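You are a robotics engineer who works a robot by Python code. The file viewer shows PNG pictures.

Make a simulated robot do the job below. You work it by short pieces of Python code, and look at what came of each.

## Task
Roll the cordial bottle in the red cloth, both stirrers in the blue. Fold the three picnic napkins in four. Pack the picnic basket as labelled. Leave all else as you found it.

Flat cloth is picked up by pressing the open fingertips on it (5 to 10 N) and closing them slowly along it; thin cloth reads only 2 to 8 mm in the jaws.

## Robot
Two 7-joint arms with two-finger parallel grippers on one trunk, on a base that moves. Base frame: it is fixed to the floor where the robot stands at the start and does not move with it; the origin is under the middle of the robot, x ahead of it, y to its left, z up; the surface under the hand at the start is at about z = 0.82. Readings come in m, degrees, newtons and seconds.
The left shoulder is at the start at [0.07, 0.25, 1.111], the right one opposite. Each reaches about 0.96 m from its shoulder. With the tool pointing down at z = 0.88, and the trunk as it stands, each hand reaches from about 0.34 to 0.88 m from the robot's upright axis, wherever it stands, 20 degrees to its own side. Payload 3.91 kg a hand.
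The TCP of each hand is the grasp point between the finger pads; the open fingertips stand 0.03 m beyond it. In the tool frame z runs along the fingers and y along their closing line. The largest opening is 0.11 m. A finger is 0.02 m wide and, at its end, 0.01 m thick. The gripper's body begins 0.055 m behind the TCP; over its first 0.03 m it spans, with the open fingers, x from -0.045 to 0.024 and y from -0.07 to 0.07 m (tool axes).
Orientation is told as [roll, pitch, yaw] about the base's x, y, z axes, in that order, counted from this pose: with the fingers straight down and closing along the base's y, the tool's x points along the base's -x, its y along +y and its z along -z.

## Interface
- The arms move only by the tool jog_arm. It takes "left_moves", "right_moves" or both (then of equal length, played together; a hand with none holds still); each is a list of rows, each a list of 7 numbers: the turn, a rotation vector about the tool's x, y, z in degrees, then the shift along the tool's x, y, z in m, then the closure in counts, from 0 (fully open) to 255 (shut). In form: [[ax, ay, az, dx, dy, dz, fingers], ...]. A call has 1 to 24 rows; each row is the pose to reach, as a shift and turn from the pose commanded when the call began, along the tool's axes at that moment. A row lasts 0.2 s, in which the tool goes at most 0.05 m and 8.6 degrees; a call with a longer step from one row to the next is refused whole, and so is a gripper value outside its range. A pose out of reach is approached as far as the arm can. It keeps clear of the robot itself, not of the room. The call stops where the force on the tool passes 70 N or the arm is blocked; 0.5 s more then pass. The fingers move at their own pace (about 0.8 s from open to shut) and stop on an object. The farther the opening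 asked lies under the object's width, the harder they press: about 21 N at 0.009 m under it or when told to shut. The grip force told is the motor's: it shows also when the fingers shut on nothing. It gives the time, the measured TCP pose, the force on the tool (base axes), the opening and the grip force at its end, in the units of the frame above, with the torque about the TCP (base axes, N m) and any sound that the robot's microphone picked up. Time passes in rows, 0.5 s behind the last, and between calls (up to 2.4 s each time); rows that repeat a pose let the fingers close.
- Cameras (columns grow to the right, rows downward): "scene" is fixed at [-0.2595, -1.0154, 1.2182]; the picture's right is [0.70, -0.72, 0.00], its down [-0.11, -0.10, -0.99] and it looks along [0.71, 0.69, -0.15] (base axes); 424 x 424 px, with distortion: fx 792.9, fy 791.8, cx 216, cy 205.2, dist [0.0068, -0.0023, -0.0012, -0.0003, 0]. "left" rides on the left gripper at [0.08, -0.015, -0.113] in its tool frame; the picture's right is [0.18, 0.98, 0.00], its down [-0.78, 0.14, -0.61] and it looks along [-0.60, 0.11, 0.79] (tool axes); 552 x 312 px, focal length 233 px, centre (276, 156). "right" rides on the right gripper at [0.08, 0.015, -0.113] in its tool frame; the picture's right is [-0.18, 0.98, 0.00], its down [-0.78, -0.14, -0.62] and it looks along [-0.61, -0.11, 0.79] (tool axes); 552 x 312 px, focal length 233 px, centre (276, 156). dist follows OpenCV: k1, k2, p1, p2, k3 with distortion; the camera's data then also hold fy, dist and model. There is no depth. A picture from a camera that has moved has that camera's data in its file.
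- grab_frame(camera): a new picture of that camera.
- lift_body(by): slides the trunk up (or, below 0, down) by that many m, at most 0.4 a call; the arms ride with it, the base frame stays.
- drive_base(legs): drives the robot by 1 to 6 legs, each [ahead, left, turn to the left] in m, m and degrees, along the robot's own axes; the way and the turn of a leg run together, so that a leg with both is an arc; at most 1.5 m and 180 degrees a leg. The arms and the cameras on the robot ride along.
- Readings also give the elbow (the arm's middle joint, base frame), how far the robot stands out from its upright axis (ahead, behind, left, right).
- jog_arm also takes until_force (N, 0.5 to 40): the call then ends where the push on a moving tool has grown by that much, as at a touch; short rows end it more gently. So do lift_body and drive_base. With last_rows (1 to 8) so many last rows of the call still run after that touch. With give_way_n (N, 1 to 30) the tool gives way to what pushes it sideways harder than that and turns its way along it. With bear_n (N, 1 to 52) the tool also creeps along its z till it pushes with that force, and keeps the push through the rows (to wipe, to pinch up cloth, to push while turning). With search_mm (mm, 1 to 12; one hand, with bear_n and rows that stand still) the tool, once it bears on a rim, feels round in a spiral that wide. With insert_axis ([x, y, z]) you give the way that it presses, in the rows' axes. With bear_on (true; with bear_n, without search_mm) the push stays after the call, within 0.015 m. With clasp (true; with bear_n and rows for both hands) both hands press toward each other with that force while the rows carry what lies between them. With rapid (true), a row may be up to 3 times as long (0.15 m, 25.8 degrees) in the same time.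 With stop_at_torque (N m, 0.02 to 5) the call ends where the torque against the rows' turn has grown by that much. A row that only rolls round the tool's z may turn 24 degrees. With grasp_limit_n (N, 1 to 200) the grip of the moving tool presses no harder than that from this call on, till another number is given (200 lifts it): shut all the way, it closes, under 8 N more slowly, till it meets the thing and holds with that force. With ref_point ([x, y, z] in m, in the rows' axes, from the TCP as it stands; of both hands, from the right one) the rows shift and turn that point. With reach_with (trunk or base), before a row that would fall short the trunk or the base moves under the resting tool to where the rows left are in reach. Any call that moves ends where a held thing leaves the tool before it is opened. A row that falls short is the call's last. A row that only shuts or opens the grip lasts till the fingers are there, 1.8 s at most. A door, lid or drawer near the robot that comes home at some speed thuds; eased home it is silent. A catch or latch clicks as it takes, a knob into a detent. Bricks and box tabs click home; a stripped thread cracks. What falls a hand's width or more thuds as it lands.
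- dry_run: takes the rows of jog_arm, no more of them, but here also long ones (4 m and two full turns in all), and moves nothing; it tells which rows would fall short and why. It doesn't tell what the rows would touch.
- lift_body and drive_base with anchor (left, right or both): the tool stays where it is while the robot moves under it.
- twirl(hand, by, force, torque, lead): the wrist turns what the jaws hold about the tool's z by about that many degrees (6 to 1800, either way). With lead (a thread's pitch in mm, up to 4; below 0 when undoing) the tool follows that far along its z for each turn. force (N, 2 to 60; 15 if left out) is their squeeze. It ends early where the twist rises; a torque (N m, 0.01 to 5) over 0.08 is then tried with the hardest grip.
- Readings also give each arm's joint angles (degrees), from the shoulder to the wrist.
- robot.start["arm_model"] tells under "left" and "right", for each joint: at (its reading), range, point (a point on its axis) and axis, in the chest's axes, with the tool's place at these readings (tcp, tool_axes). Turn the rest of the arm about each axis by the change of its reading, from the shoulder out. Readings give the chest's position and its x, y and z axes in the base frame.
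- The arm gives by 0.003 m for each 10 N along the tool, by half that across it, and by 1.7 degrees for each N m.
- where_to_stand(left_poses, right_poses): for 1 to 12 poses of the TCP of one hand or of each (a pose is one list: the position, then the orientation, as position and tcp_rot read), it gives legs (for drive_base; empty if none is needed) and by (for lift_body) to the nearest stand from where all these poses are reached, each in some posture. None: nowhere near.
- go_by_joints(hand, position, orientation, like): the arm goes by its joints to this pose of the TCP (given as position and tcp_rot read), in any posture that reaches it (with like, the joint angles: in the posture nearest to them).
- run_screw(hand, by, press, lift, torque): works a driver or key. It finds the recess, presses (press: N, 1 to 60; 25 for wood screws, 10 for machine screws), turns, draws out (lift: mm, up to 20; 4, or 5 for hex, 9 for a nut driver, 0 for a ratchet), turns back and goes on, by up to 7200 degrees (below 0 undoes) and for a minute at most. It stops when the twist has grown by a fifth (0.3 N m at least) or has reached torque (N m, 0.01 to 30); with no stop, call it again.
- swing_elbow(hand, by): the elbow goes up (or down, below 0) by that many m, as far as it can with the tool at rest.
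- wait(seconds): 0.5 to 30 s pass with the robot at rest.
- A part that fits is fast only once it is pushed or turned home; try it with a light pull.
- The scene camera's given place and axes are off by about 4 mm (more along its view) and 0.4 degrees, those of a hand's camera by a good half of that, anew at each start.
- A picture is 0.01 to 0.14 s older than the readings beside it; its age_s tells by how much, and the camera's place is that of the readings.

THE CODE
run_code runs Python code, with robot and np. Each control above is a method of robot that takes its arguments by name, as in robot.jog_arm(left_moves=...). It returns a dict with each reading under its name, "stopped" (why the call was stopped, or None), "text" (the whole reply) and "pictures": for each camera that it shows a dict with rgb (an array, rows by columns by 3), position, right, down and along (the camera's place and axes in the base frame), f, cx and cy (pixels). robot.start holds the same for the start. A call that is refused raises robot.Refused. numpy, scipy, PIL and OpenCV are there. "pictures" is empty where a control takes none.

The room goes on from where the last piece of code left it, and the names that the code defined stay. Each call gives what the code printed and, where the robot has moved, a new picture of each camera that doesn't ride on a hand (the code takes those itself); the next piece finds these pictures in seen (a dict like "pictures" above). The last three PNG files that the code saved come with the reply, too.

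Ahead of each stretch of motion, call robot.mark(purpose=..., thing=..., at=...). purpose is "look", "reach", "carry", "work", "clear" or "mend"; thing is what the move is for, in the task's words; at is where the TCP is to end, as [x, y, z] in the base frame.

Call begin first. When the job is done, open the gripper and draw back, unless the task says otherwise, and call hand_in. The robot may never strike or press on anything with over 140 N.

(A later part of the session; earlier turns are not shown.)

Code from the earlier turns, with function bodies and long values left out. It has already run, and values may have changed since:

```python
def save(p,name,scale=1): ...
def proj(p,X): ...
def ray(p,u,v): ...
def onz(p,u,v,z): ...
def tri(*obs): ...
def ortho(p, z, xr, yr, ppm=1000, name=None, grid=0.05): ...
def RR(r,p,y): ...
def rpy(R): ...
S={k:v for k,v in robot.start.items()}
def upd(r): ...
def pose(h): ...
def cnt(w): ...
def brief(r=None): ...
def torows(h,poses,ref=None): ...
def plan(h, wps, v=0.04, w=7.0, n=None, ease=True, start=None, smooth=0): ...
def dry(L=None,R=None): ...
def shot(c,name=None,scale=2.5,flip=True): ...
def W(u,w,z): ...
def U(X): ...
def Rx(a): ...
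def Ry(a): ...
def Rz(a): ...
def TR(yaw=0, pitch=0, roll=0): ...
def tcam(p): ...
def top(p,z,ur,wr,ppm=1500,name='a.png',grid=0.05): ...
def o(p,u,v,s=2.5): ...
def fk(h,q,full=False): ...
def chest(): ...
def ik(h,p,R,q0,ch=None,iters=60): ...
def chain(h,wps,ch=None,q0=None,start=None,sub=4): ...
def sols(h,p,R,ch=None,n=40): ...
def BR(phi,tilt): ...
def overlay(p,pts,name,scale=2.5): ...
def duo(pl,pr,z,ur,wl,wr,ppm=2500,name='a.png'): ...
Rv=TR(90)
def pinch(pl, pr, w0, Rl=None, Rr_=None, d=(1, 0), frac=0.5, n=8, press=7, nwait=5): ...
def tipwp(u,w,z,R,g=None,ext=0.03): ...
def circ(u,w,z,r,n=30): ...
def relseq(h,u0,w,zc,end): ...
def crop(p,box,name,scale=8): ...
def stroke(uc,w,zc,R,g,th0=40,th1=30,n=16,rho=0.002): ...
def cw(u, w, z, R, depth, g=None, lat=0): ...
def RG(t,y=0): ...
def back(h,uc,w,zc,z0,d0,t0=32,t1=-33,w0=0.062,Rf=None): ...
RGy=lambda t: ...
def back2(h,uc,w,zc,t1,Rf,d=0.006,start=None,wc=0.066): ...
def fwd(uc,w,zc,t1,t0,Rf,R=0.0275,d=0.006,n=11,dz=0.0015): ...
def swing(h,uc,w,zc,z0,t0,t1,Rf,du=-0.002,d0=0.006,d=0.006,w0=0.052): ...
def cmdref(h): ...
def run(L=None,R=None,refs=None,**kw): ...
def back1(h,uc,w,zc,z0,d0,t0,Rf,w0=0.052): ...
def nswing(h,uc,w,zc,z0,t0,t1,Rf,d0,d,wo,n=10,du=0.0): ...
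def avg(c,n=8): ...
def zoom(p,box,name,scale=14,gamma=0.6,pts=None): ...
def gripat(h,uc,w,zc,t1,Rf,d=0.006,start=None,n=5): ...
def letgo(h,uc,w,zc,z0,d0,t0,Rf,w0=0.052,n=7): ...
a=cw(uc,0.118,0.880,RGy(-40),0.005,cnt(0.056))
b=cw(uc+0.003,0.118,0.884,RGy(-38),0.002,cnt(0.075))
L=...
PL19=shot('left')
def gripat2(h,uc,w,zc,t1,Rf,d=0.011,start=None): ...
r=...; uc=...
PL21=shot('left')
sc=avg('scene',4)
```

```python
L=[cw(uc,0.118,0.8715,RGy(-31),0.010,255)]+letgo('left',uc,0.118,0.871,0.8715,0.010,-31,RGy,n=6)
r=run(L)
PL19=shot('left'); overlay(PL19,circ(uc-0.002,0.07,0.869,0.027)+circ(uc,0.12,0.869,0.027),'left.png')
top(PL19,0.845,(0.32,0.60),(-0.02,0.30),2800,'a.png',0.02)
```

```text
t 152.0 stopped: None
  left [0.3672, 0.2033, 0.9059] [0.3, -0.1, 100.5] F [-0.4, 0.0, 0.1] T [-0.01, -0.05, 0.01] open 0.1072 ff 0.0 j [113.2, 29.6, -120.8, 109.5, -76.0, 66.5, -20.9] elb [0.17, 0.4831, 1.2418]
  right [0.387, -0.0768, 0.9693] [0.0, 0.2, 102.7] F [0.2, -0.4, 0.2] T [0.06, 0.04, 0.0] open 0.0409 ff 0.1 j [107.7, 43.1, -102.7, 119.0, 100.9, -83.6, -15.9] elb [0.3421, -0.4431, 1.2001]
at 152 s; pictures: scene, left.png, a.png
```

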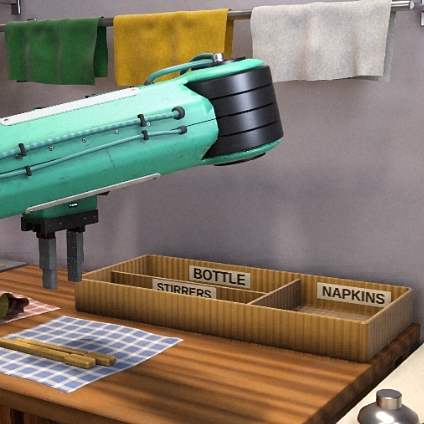

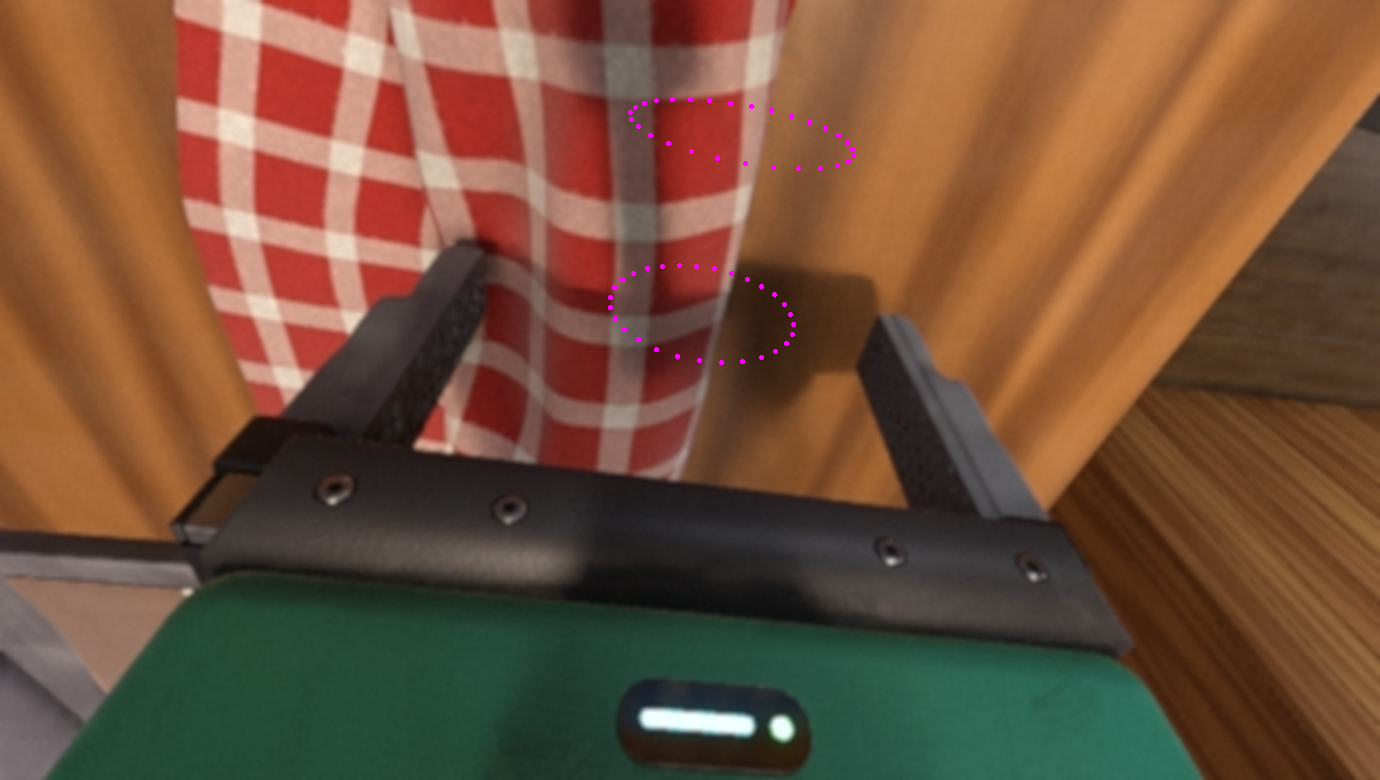

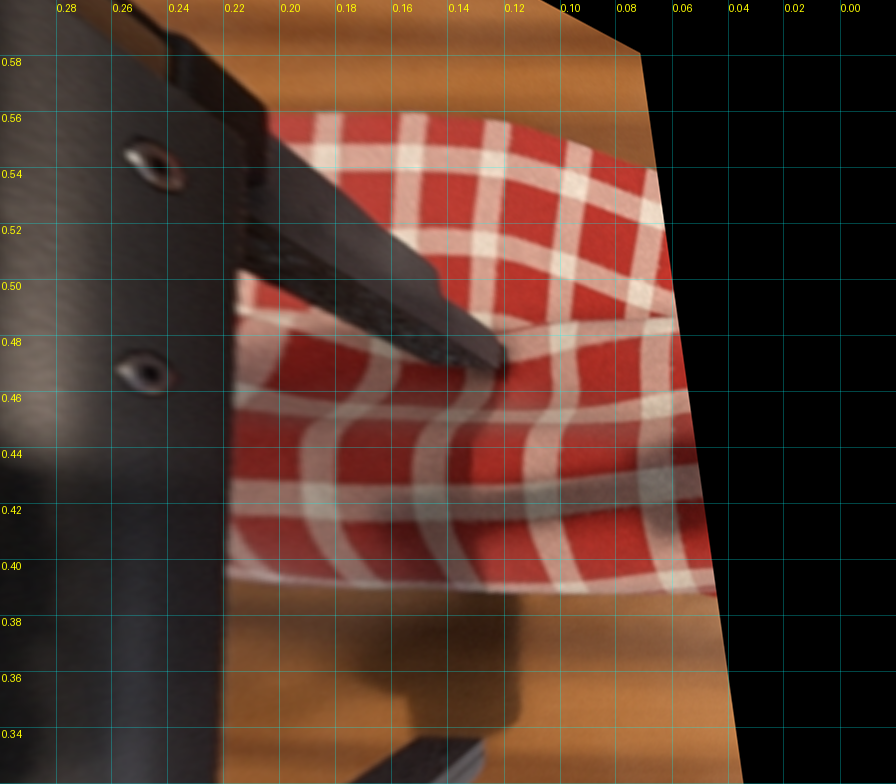

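```python
uc=0.418
r=run(gripat2('left',uc,0.118,0.869,30,RGy,d=0.010))
if 0.049<r['left_opening']<0.062 and abs(r['left_contact_force'][2])<14:
    wp=[cw(uc+a_,0.118,z,RGy(t),0.009) for a_,z,t in[(-0.003,0.880,25),(-0.015,0.892,0),(-0.035,0.888,-24),(-0.05,0.874,-37)]]
    r=run(plan('left',wp,n=13)); uc-=0.05
PL21=shot('left'); top(PL21,0.845,(0.32,0.60),(-0.02,0.30),2800,'a.png',0.02)
sc=avg('scene',4); zoom(sc,(0,270,80,325),'b.png',14)
```

```text
t 154.2 stopped: None
  left [0.3922, 0.2091, 0.8895] [30.0, -0.1, 100.8] F [-0.3, 1.1, 7.6] T [-0.03, 0.03, -0.02] open 0.0515 ff 21.2 j [102.4, 23.0, -117.5, 84.5, -51.9, 88.0, -40.8] elb [0.215, 0.45, 1.1839]
  right [0.3868, -0.077, 0.9694] [0.0, 0.2, 102.7] F [0.2, -0.5, 0.3] T [0.09, 0.03, -0.01] open 0.0409 ff 0.0 j [107.6, 43.1, -102.7, 119.0, 100.7, -83.6, -15.9] elb [0.3421, -0.4431, 1.2001]
t 157.3 stopped: None
  left [0.3211, 0.1942, 0.8911] [-37.0, 0.3, 100.6] F [-0.7, 0.0, -3.6] T [-0.01, 0.01, -0.05] open 0.0515 ff 21.0 j [112.6, 30.2, -126.8, 135.6, -133.2, 69.8, 25.6] elb [0.1681, 0.4879, 1.236]
  right [0.3872, -0.0766, 0.9693] [0.1, 0.2, 102.7] F [0.1, -0.3, 0.3] T [0.05, 0.03, 0.0] open 0.0409 ff 0.1 j [107.7, 43.1, -102.7, 119.0, 100.9, -83.6, -15.9] elb [0.3421, -0.4431, 1.2001]
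at 157 s; pictures: scene, left.png, a.png, b.png
```

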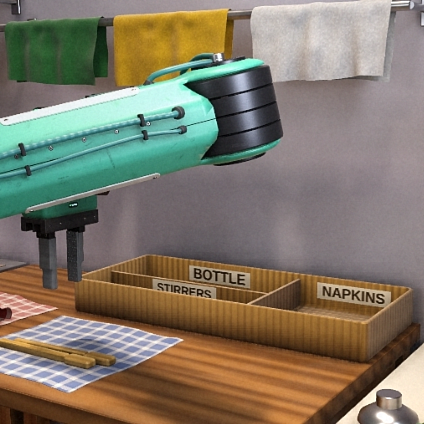

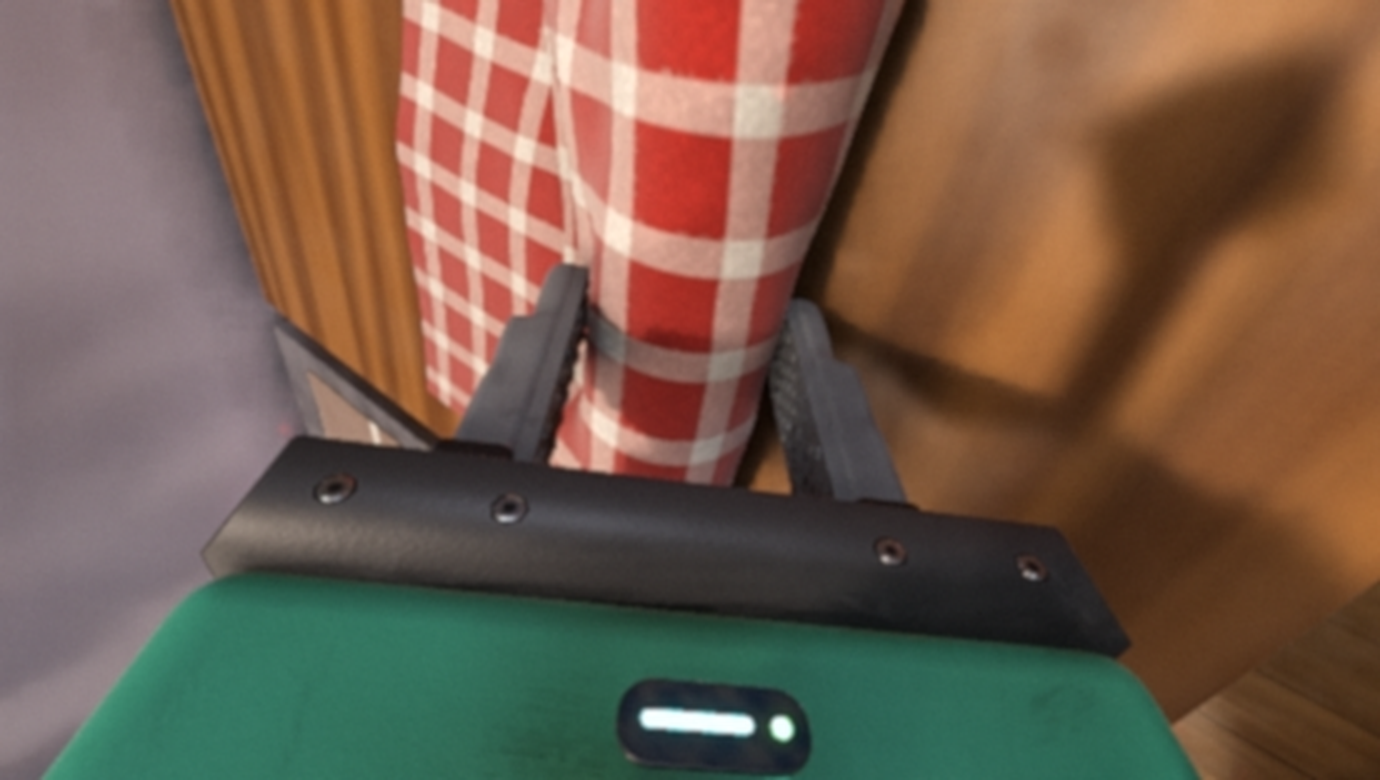

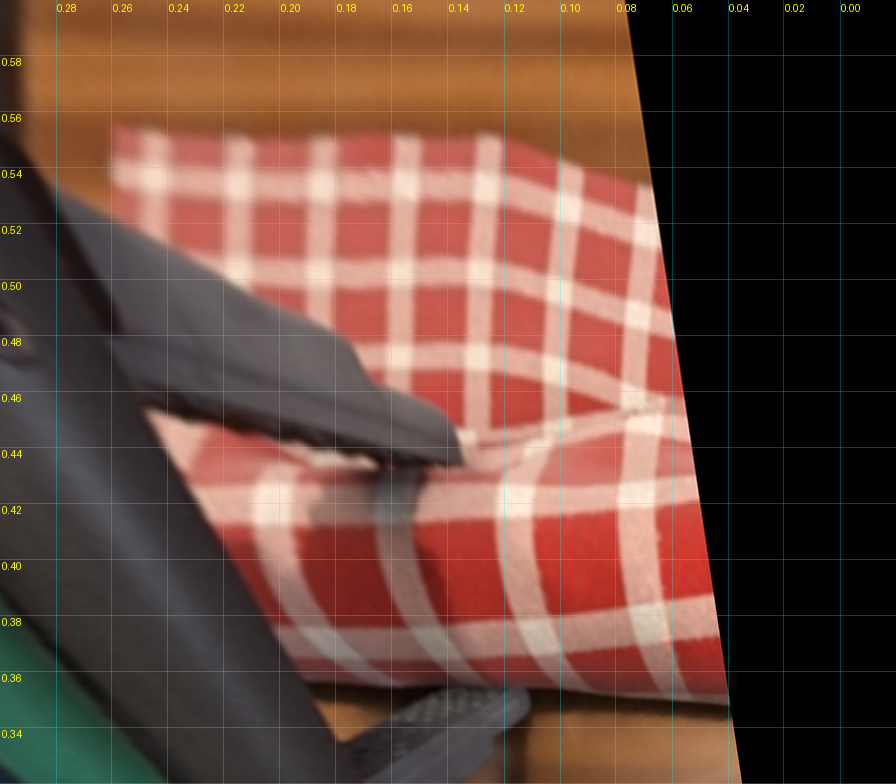

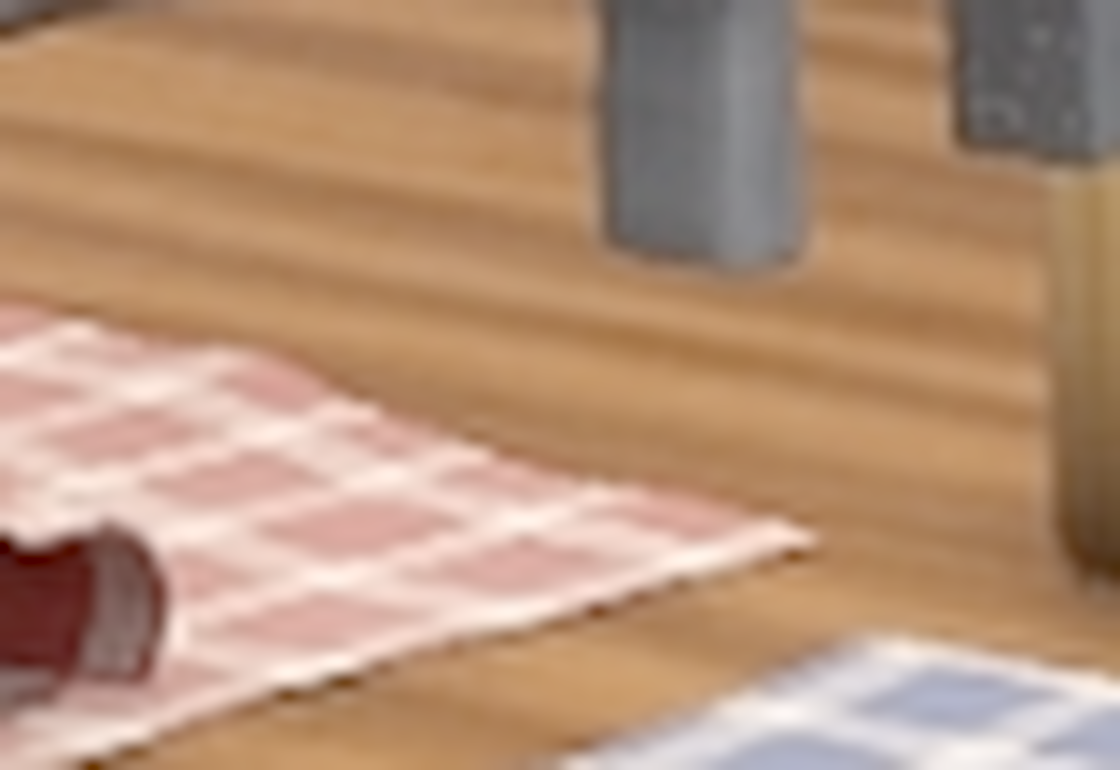

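```python
Ra=RGy(-35)
a=cw(uc,0.118,0.8705,Ra,0.009,255)
r=run([cw(uc,0.118,0.872,RGy(-36),0.009,255),a,a])
r=run([(a[0],Ra,cnt(0.061))])
L=plan('left',[cw(uc,0.118,0.8705,Ra,-0.012,cnt(0.066)),cw(uc,0.118,0.8705,RGy(-28),-0.04,cnt(0.066))],v=0.008,ease=False)
r=run(L)
PL19=shot('left'); overlay(PL19,circ(uc-0.002,0.07,0.869,0.027)+circ(uc,0.12,0.869,0.027),'left.png')
top(PL19,0.844,(0.30,0.60),(-0.02,0.30),2800,'a.png',0.02)
```

```text
t 158.2 stopped: None
  left [0.3216, 0.1941, 0.8889] [-35.7, 0.0, 100.7] F [0.7, 0.7, 3.8] T [-0.05, -0.12, 0.0] open 0.0515 ff 21.2 j [112.6, 30.2, -126.6, 134.9, -131.5, 69.1, 24.4] elb [0.1681, 0.4879, 1.236]
  right [0.387, -0.0768, 0.9693] [0.0, 0.2, 102.7] F [0.2, -0.2, 0.4] T [0.03, 0.03, 0.0] open 0.0409 ff 0.1 j [107.6, 43.1, -102.7, 118.9, 100.8, -83.6, -16.0] elb [0.3421, -0.4431, 1.2001]
t 159.1 stopped: None
  left [0.3215, 0.194, 0.8894] [-35.0, -0.1, 100.7] F [2.4, 2.7, 10.3] T [0.03, 0.03, 0.0] open 0.0597 ff 0.1 j [112.7, 30.2, -126.4, 134.6, -130.4, 68.9, 23.8] elb [0.1679, 0.4882, 1.2369]
  right [0.3868, -0.0766, 0.9694] [0.0, 0.2, 102.7] F [0.2, -0.4, 0.3] T [0.06, 0.04, -0.01] open 0.0409 ff 0.0 j [107.6, 43.1, -102.7, 118.9, 100.8, -83.6, -16.0] elb [0.3421, -0.4431, 1.2001]
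t 160.9 stopped: None
  left [0.3, 0.1897, 0.9317] [-27.5, 0.2, 100.6] F [-0.1, -0.1, 0.1] T [0.0, 0.03, -0.02] open 0.0647 ff 0.1 j [119.4, 32.5, -122.3, 135.8, -113.1, 66.4, 15.6] elb [0.1421, 0.496, 1.272]
  right [0.387, -0.0768, 0.9693] [0.1, 0.2, 102.7] F [0.3, -0.4, 0.2] T [0.05, 0.05, -0.01] open 0.0409 ff 0.1 j [107.6, 43.1, -102.7, 118.9, 100.8, -83.6, -16.0] elb [0.3421, -0.4431, 1.2001]
at 161 s; pictures: scene, left.png, a.png
```

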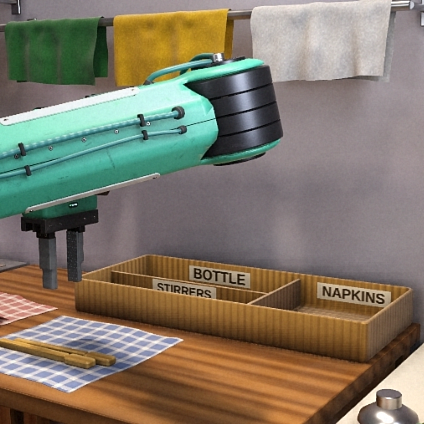

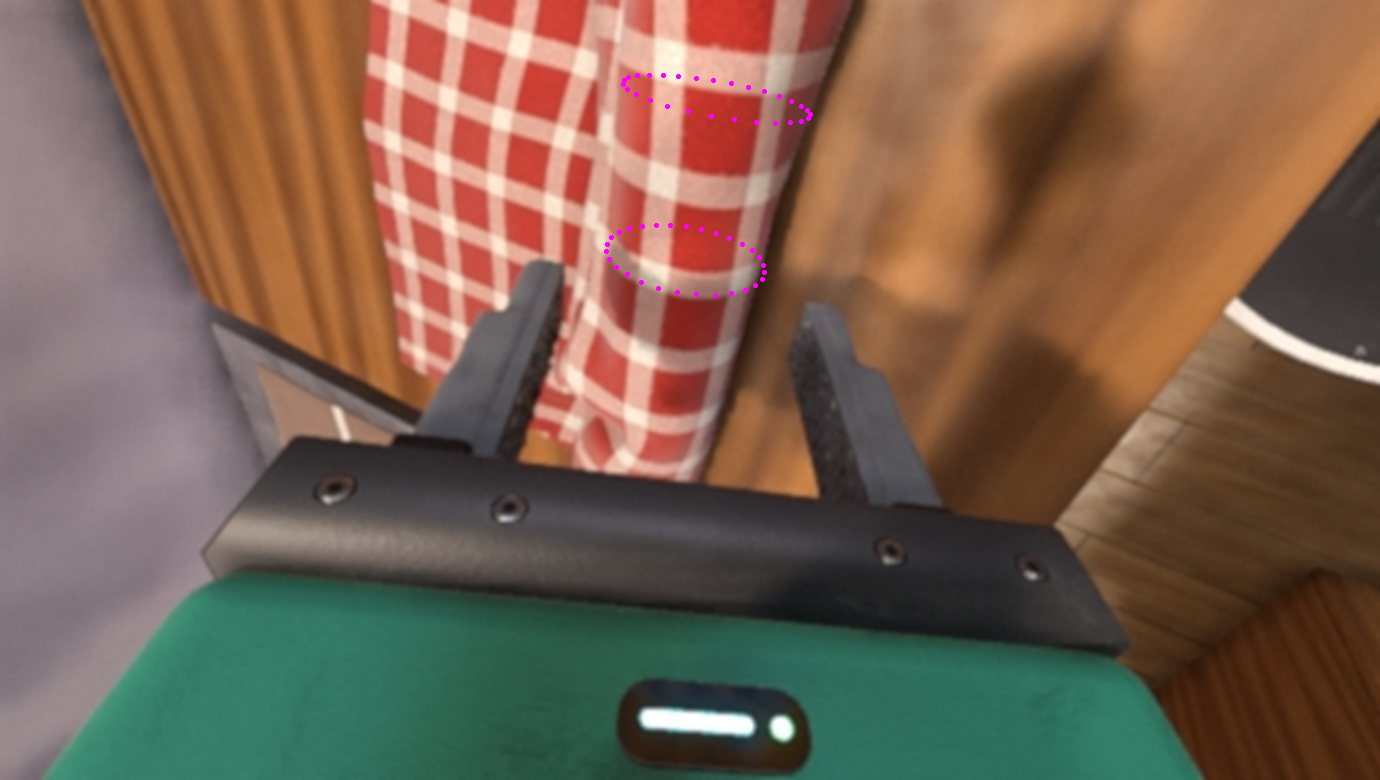

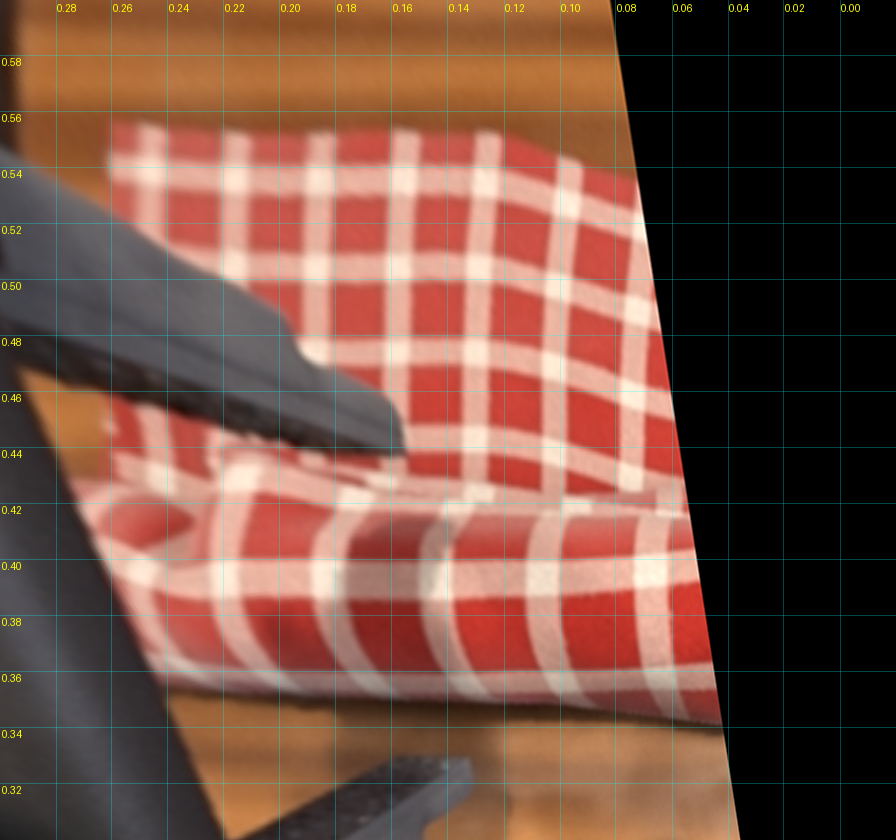

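```python
robot.mark(purpose='reach',thing='red cloth far edge',at=list(W(0.528,0.222,0.872)))
g=cnt(0.036)
L=plan('left',[(W(0.37,0.15,0.955),RG(-15),None),(W(0.47,0.21,0.94),Rv,g),(W(0.528,0.225,0.888),Rv,g)],n=12,smooth=1)
Rr=[(pose('right')[0],Rv,g)]*4+plan('right',[(W(0.46,-0.01,0.95),Rv,g),(W(0.50,0.045,0.92),Rv,g),(W(0.503,0.047,0.886),Rv,g)],n=8,smooth=1)
dry(L,Rr); r=run(L,Rr)
PL6=shot('left');PR7=shot('right')
duo(PL6,PR7,0.842,(0.33,0.61),(0.10,0.36),(-0.06,0.2))
print(U(S['left_position']),U(S['right_position']))
```

```text
every row is in reach
t 164.5 stopped: None
  left [0.4657, 0.3362, 0.8887] [0.1, -0.1, 102.9] F [-0.2, -0.4, -0.3] T [0.06, -0.03, 0.01] open 0.0356 ff 0.1 j [107.8, 34.2, -121.9, 87.6, -73.7, 69.7, -43.7] elb [0.1591, 0.5099, 1.205]
  right [0.4804, 0.1559, 0.8875] [0.0, 0.1, 102.8] F [0.0, -0.4, 0.3] T [0.05, 0.01, 0.0] open 0.037 ff 0.1 j [95.6, 7.8, -103.1, 76.5, 98.0, -79.4, -22.5] elb [0.3941, -0.2011, 1.1459]
[0.5282 0.2256 0.8887] [0.5029 0.0465 0.8875]
at 164 s; pictures: scene, left.png, right.png, a.png
```

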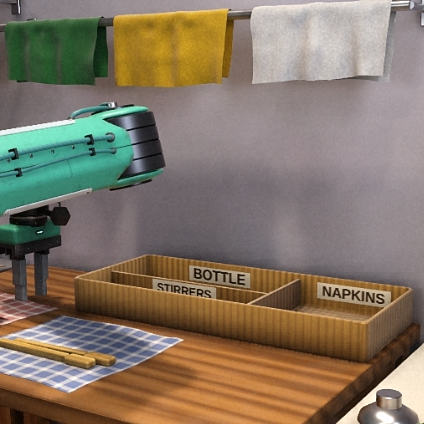

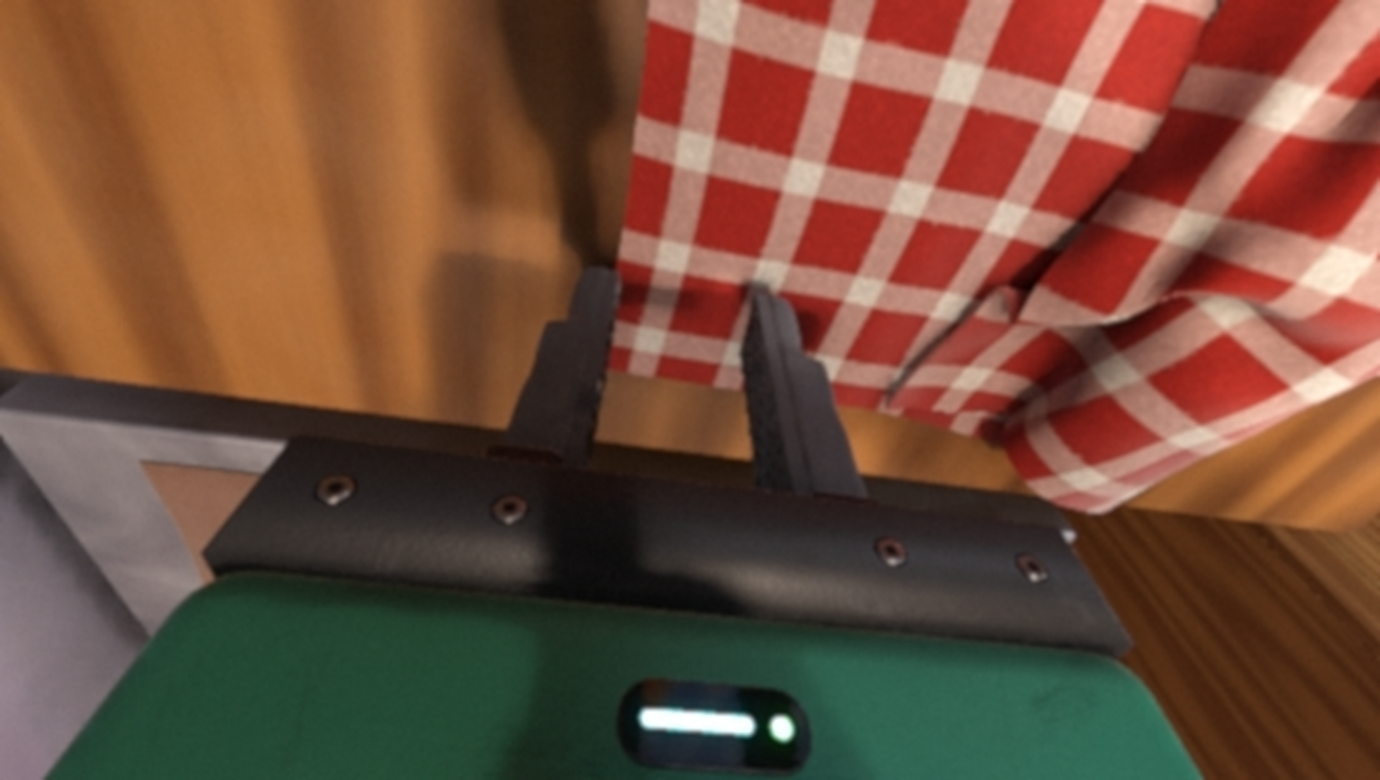

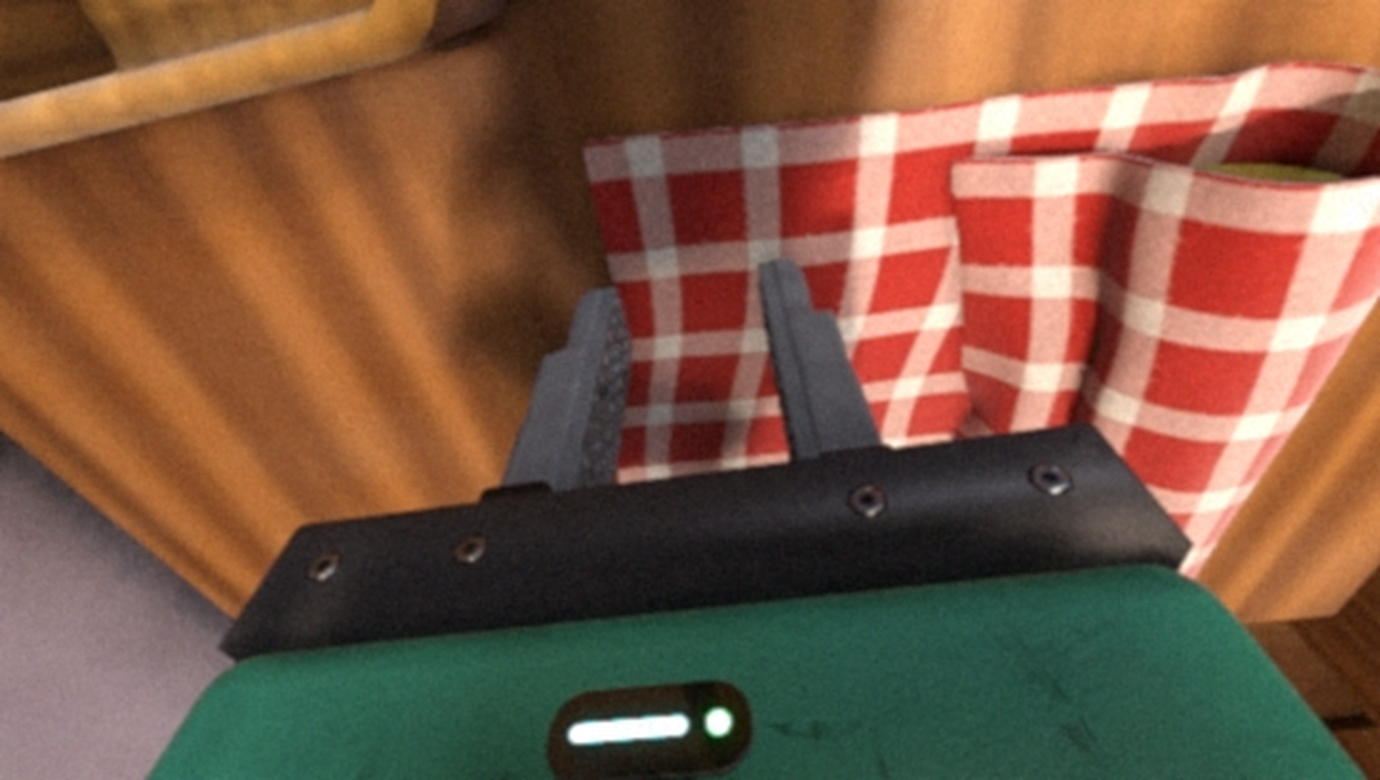

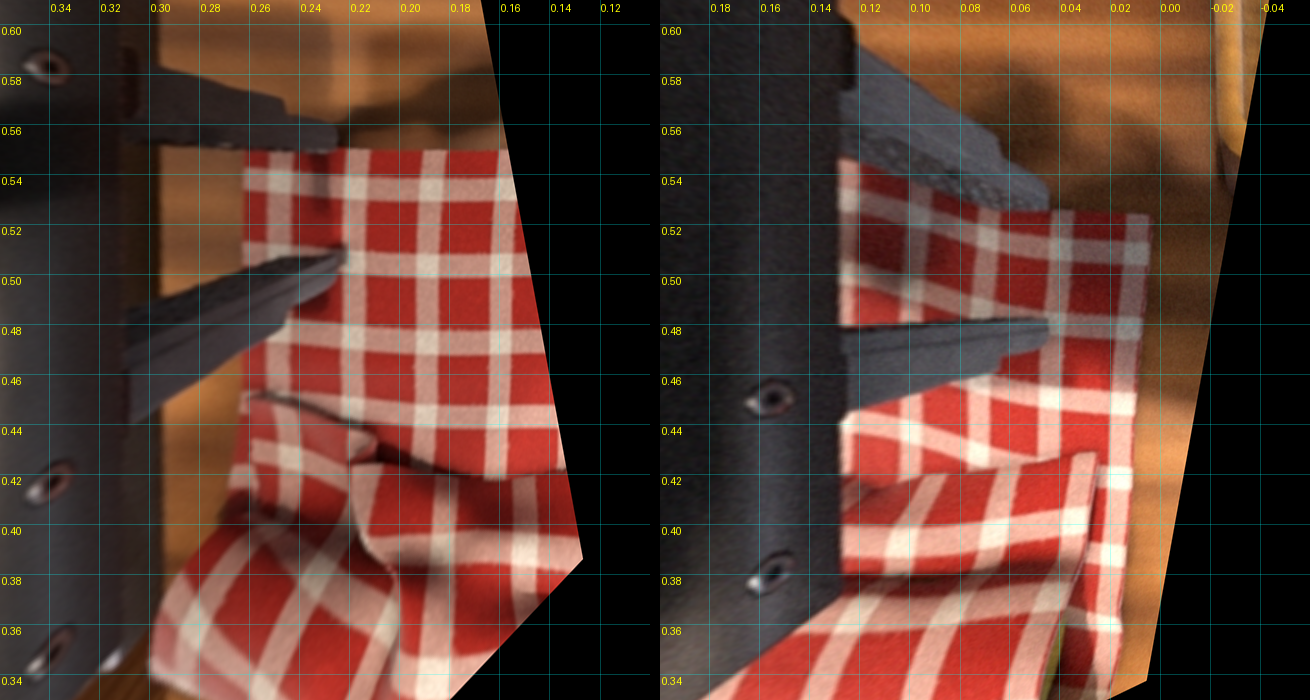

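```python
def pinch(pl,pr,w0,Rl=None,Rr_=None,d=(1,0),frac=0.45,n=6,press=7,nwait=4,nend=4,dr=None):
    seq={}
    for h,p,R,dd in(('left',pl,Rl,d),('right',pr,Rr_,dr or d)):
        if p is None: seq[h]=None; continue
        R=Rv if R is None else R; p=np.array(p,float)
        Q=[(W(*p),R,cnt(w0))]*nwait
        for i in range(1,n+1):
            w=w0*(1-i/n); Q.append((W(*(p+np.array([dd[0],dd[1],0])*frac*(w0-w))),R,cnt(max(0,w-w0/n*0.5))))
        Q+=[Q[-1]]*nend
        seq[h]=Q
    return run(seq['left'],seq['right'],bear_n=press)
robot.mark(purpose='work',thing='red cloth',at=list(W(0.51,0.225,0.872)))
run(plan('left',[(W(0.524,0.225,0.8765),Rv,g)],n=2),plan('right',[(W(0.500,0.047,0.874),Rv,g)],n=2),quiet=True)
r=pinch((0.524,0.225,0.8765),(0.500,0.047,0.874),0.036,d=(-1,0))
PL7=shot('left');PR8=shot('right')
print(U(S['left_position']),U(S['right_position']))
```

```text
t 168.5 stopped: None
  left [0.4463, 0.3311, 0.8735] [-0.7, 0.2, 102.5] F [2.2, 0.1, 8.8] T [0.04, -0.1, 0.0] open 0.0033 ff 3.9 j [107.4, 36.0, -122.5, 92.2, -76.5, 67.4, -40.8] elb [0.1509, 0.5191, 1.2]
  right [0.4622, 0.1524, 0.8692] [-0.3, -0.5, 102.7] F [1.1, 0.6, 5.8] T [0.07, 0.01, 0.0] open 0.0023 ff 21.1 j [94.7, 8.8, -104.1, 80.4, 96.6, -77.0, -19.4] elb [0.396, -0.208, 1.1381]
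[0.5082 0.2249 0.8735] [0.4844 0.0471 0.8692]
at 169 s; pictures: scene, left.png, right.png
```

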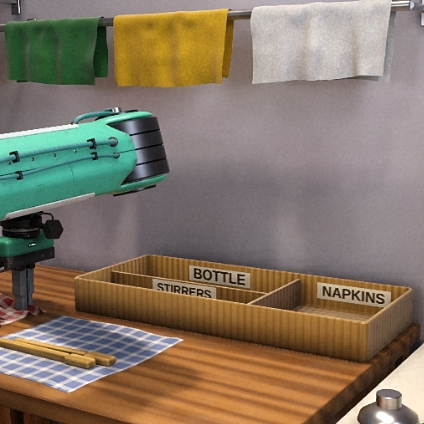

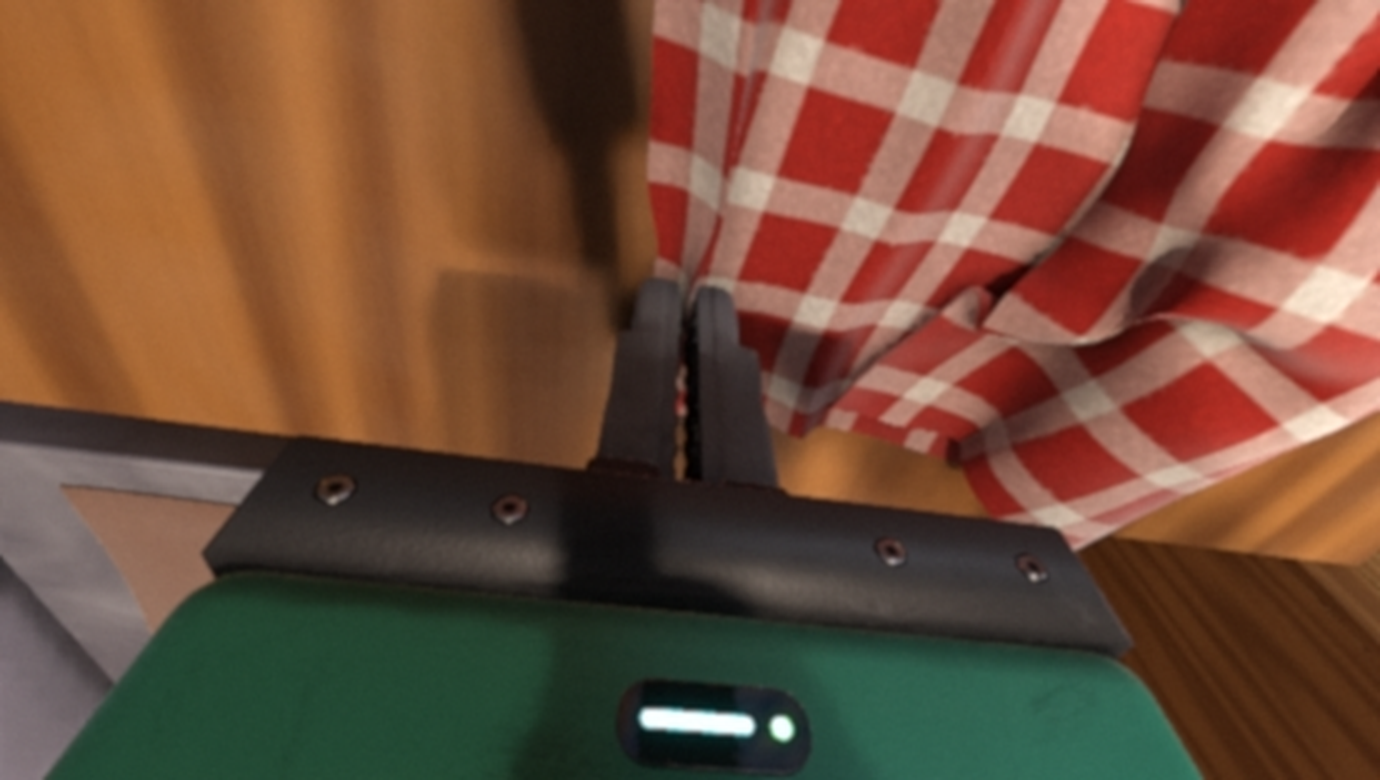

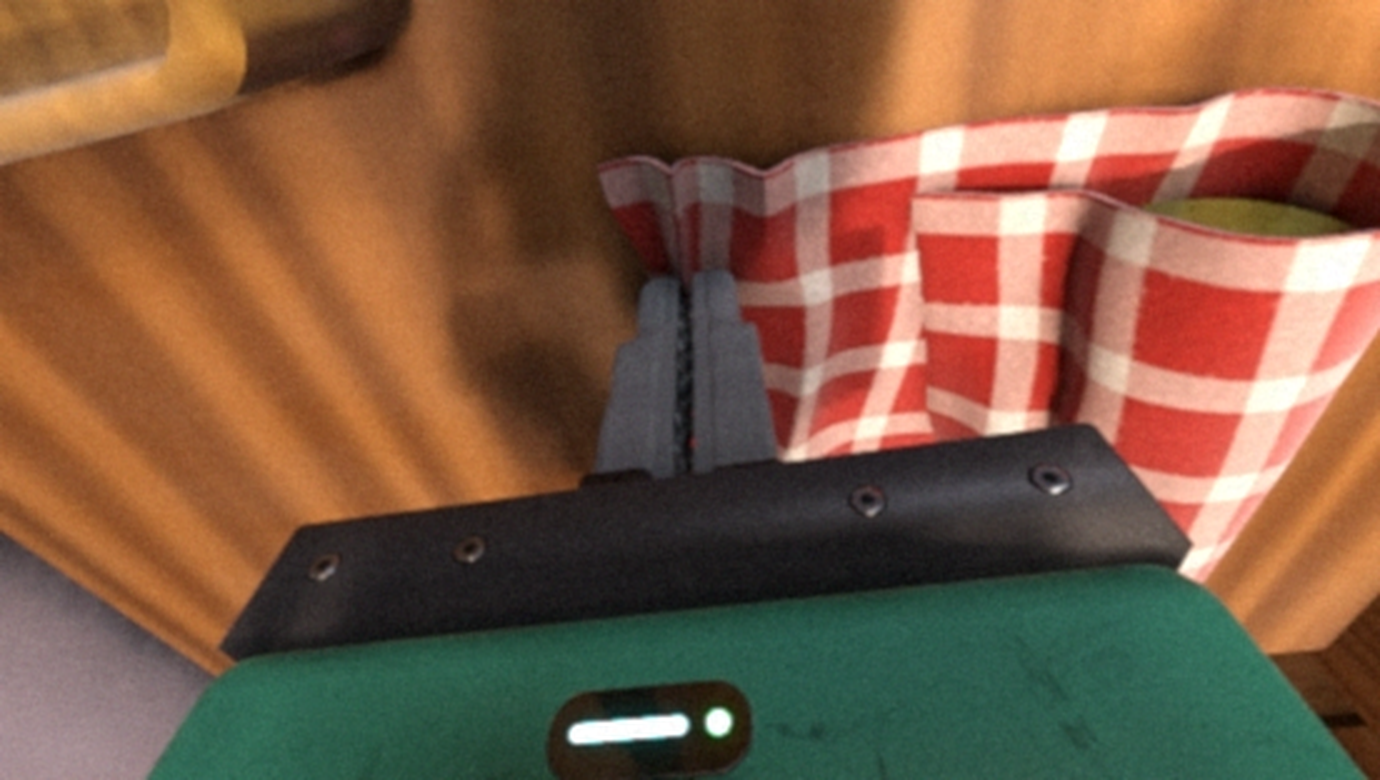

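```python
def inv(uc,zc,M,phi,x,r=0.028,sg=1):
    f=np.radians(phi); l=M+x-r*f
    return uc+sg*(-x+r*np.sin(f)+l*np.cos(f)), zc-r*np.cos(f)+l*np.sin(f)
HL=dict(uc=0.370,zc=0.8705,M=0.142); HR=dict(uc=0.365,zc=0.867,M=0.122)
def seq(H,w,lst): 
    out=[]
    for phi,x,t in lst:
        u,z=inv(H['uc'],H['zc'],H['M'],phi,x); out.append(tipwp(u,w,z,RG(t),255))
    return out
lst=[(1,-0.003,0),(1.5,-0.003,0),(5,-0.002,0),(12,-0.001,0),(21,0,0),(30,0.001,-1),(38,0.003,-2),(44,0.007,-3),(48,0.011,-4),(51,0.015,-5),(53,0.019,-6),(55,0.022,-6)]
L=seq(HL,0.225,lst); Rr=seq(HR,0.047,lst)
robot.mark(purpose='work',thing='red cloth over the cordial bottle',at=list(W(0.30,0.225,0.89)))
r=run(L,Rr)
PL8=shot('left');PR9=shot('right'); overlay(PR9,circ(0.343,0.052,0.865,0.025),'right.png')
```

```text
t 171.4 stopped: None
  left [0.3875, 0.3185, 0.9957] [-5.4, -0.3, 102.5] F [-0.1, -0.3, 0.2] T [0.03, 0.0, -0.01] open 0.0026 ff 2.8 j [121.3, 43.1, -119.4, 107.0, -75.3, 74.7, -33.4] elb [0.0869, 0.5439, 1.2621]
  right [0.4093, 0.1403, 0.9757] [-5.6, 0.1, 102.6] F [0.4, -0.8, 0.0] T [0.12, 0.09, 0.0] open 0.0023 ff 21.7 j [104.9, 12.1, -99.7, 94.4, 98.2, -81.7, -8.7] elb [0.387, -0.2341, 1.21]
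at 172 s; pictures: scene, left.png, right.png
```

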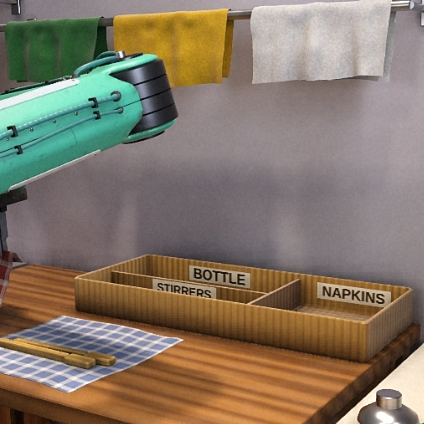

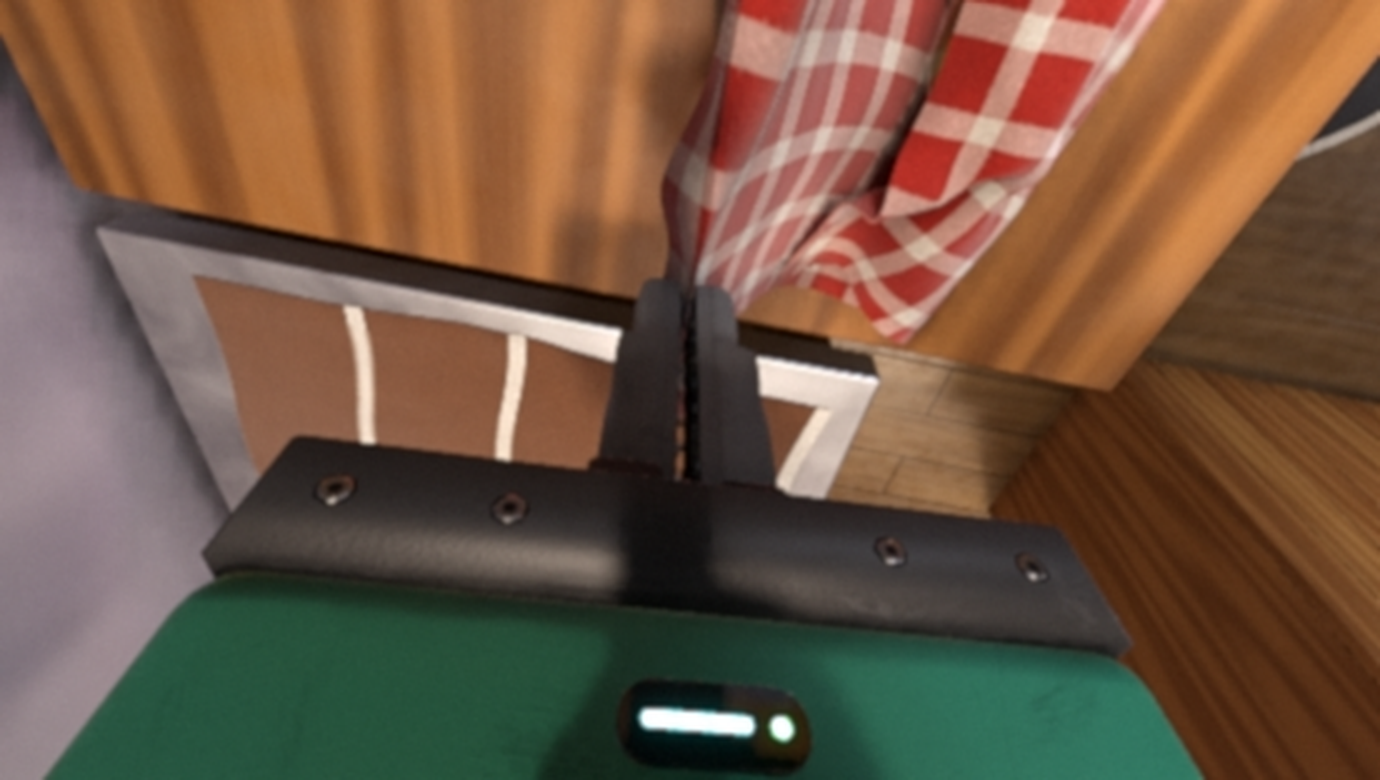

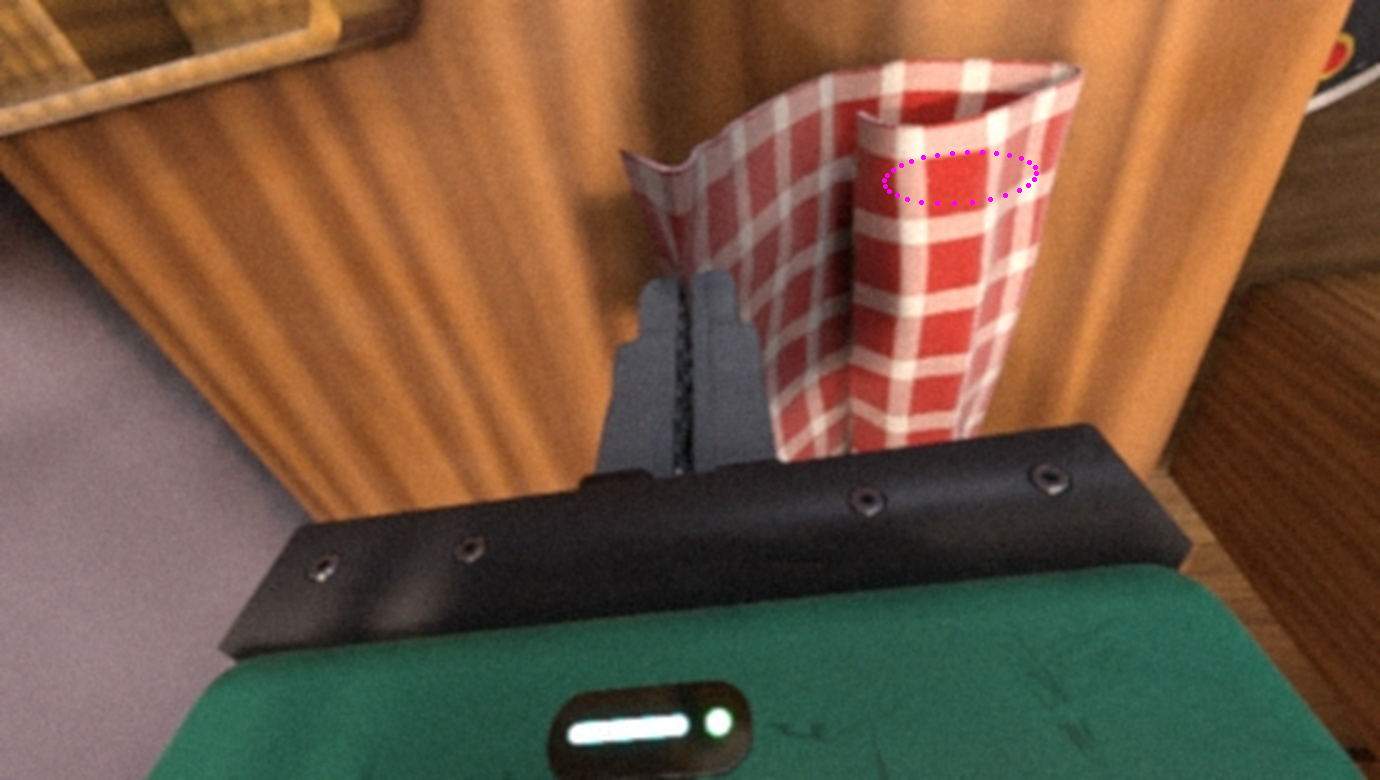

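```python
lst=[(p_,0.024,t) for p_,t in[(64,-7),(76,-9),(90,-11),(104,-13),(118,-15),(133,-17),(148,-19),(163,-20),(178,-21),(192,-22),(204,-22),(211,-22)]]
L=seq(HL,0.225,lst); Rr=seq(HR,0.047,lst)
print(U(L[-1][0]),U(Rr[-1][0])); dry(L,Rr)
```

```text
[0.2664 0.225  0.8899] [0.2786 0.047  0.8967]
left hand would fall short: row 7, 8, 9, 10, 11, 12 (row 7: joint 4 at its end (1 is at the shoulder); short by 0.007 m and 1.0 degrees; the last pose is in reach with the trunk moved by 0.1 m; with reach_with the robot looks for a place from which the rows are in reach)
at 172 s; pictures: scene
```

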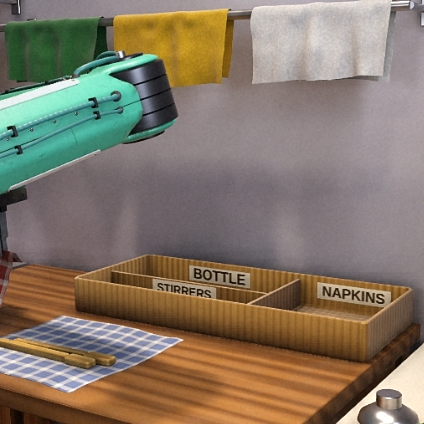

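```python
lst=[(p_,0.024,t) for p_,t in[(64,-6),(76,-6),(90,-6),(104,-6),(118,-6),(133,-6),(148,-6),(163,-6),(178,-6),(192,-6),(204,-6),(211,-6)]]
L=seq(HL,0.225,lst); Rr=seq(HR,0.047,lst)
r=dry(L,Rr)
if 'every row' in r['text']:
    r=run(L,Rr)
    PL8=shot('left');PR9=shot('right'); overlay(PR9,circ(0.341,0.052,0.865,0.025),'right.png')
```

```text
every row is in reach
t 174.6 stopped: None
  left [0.2179, 0.2779, 0.8921] [-6.0, -0.1, 102.9] F [-0.2, 0.1, 0.1] T [-0.01, -0.02, 0.0] open 0.0026 ff 2.5 j [115.5, 53.1, -124.5, 138.5, -96.5, 69.2, -6.9] elb [0.046, 0.5861, 1.2101]
  right [0.2693, 0.1094, 0.8986] [-6.2, 0.1, 102.7] F [0.1, -0.7, 0.3] T [0.11, 0.04, 0.0] open 0.0023 ff 21.5 j [102.8, 10.5, -104.9, 117.2, 89.3, -75.0, 16.2] elb [0.3889, -0.222, 1.1938]
at 175 s; pictures: scene, left.png, right.png
```

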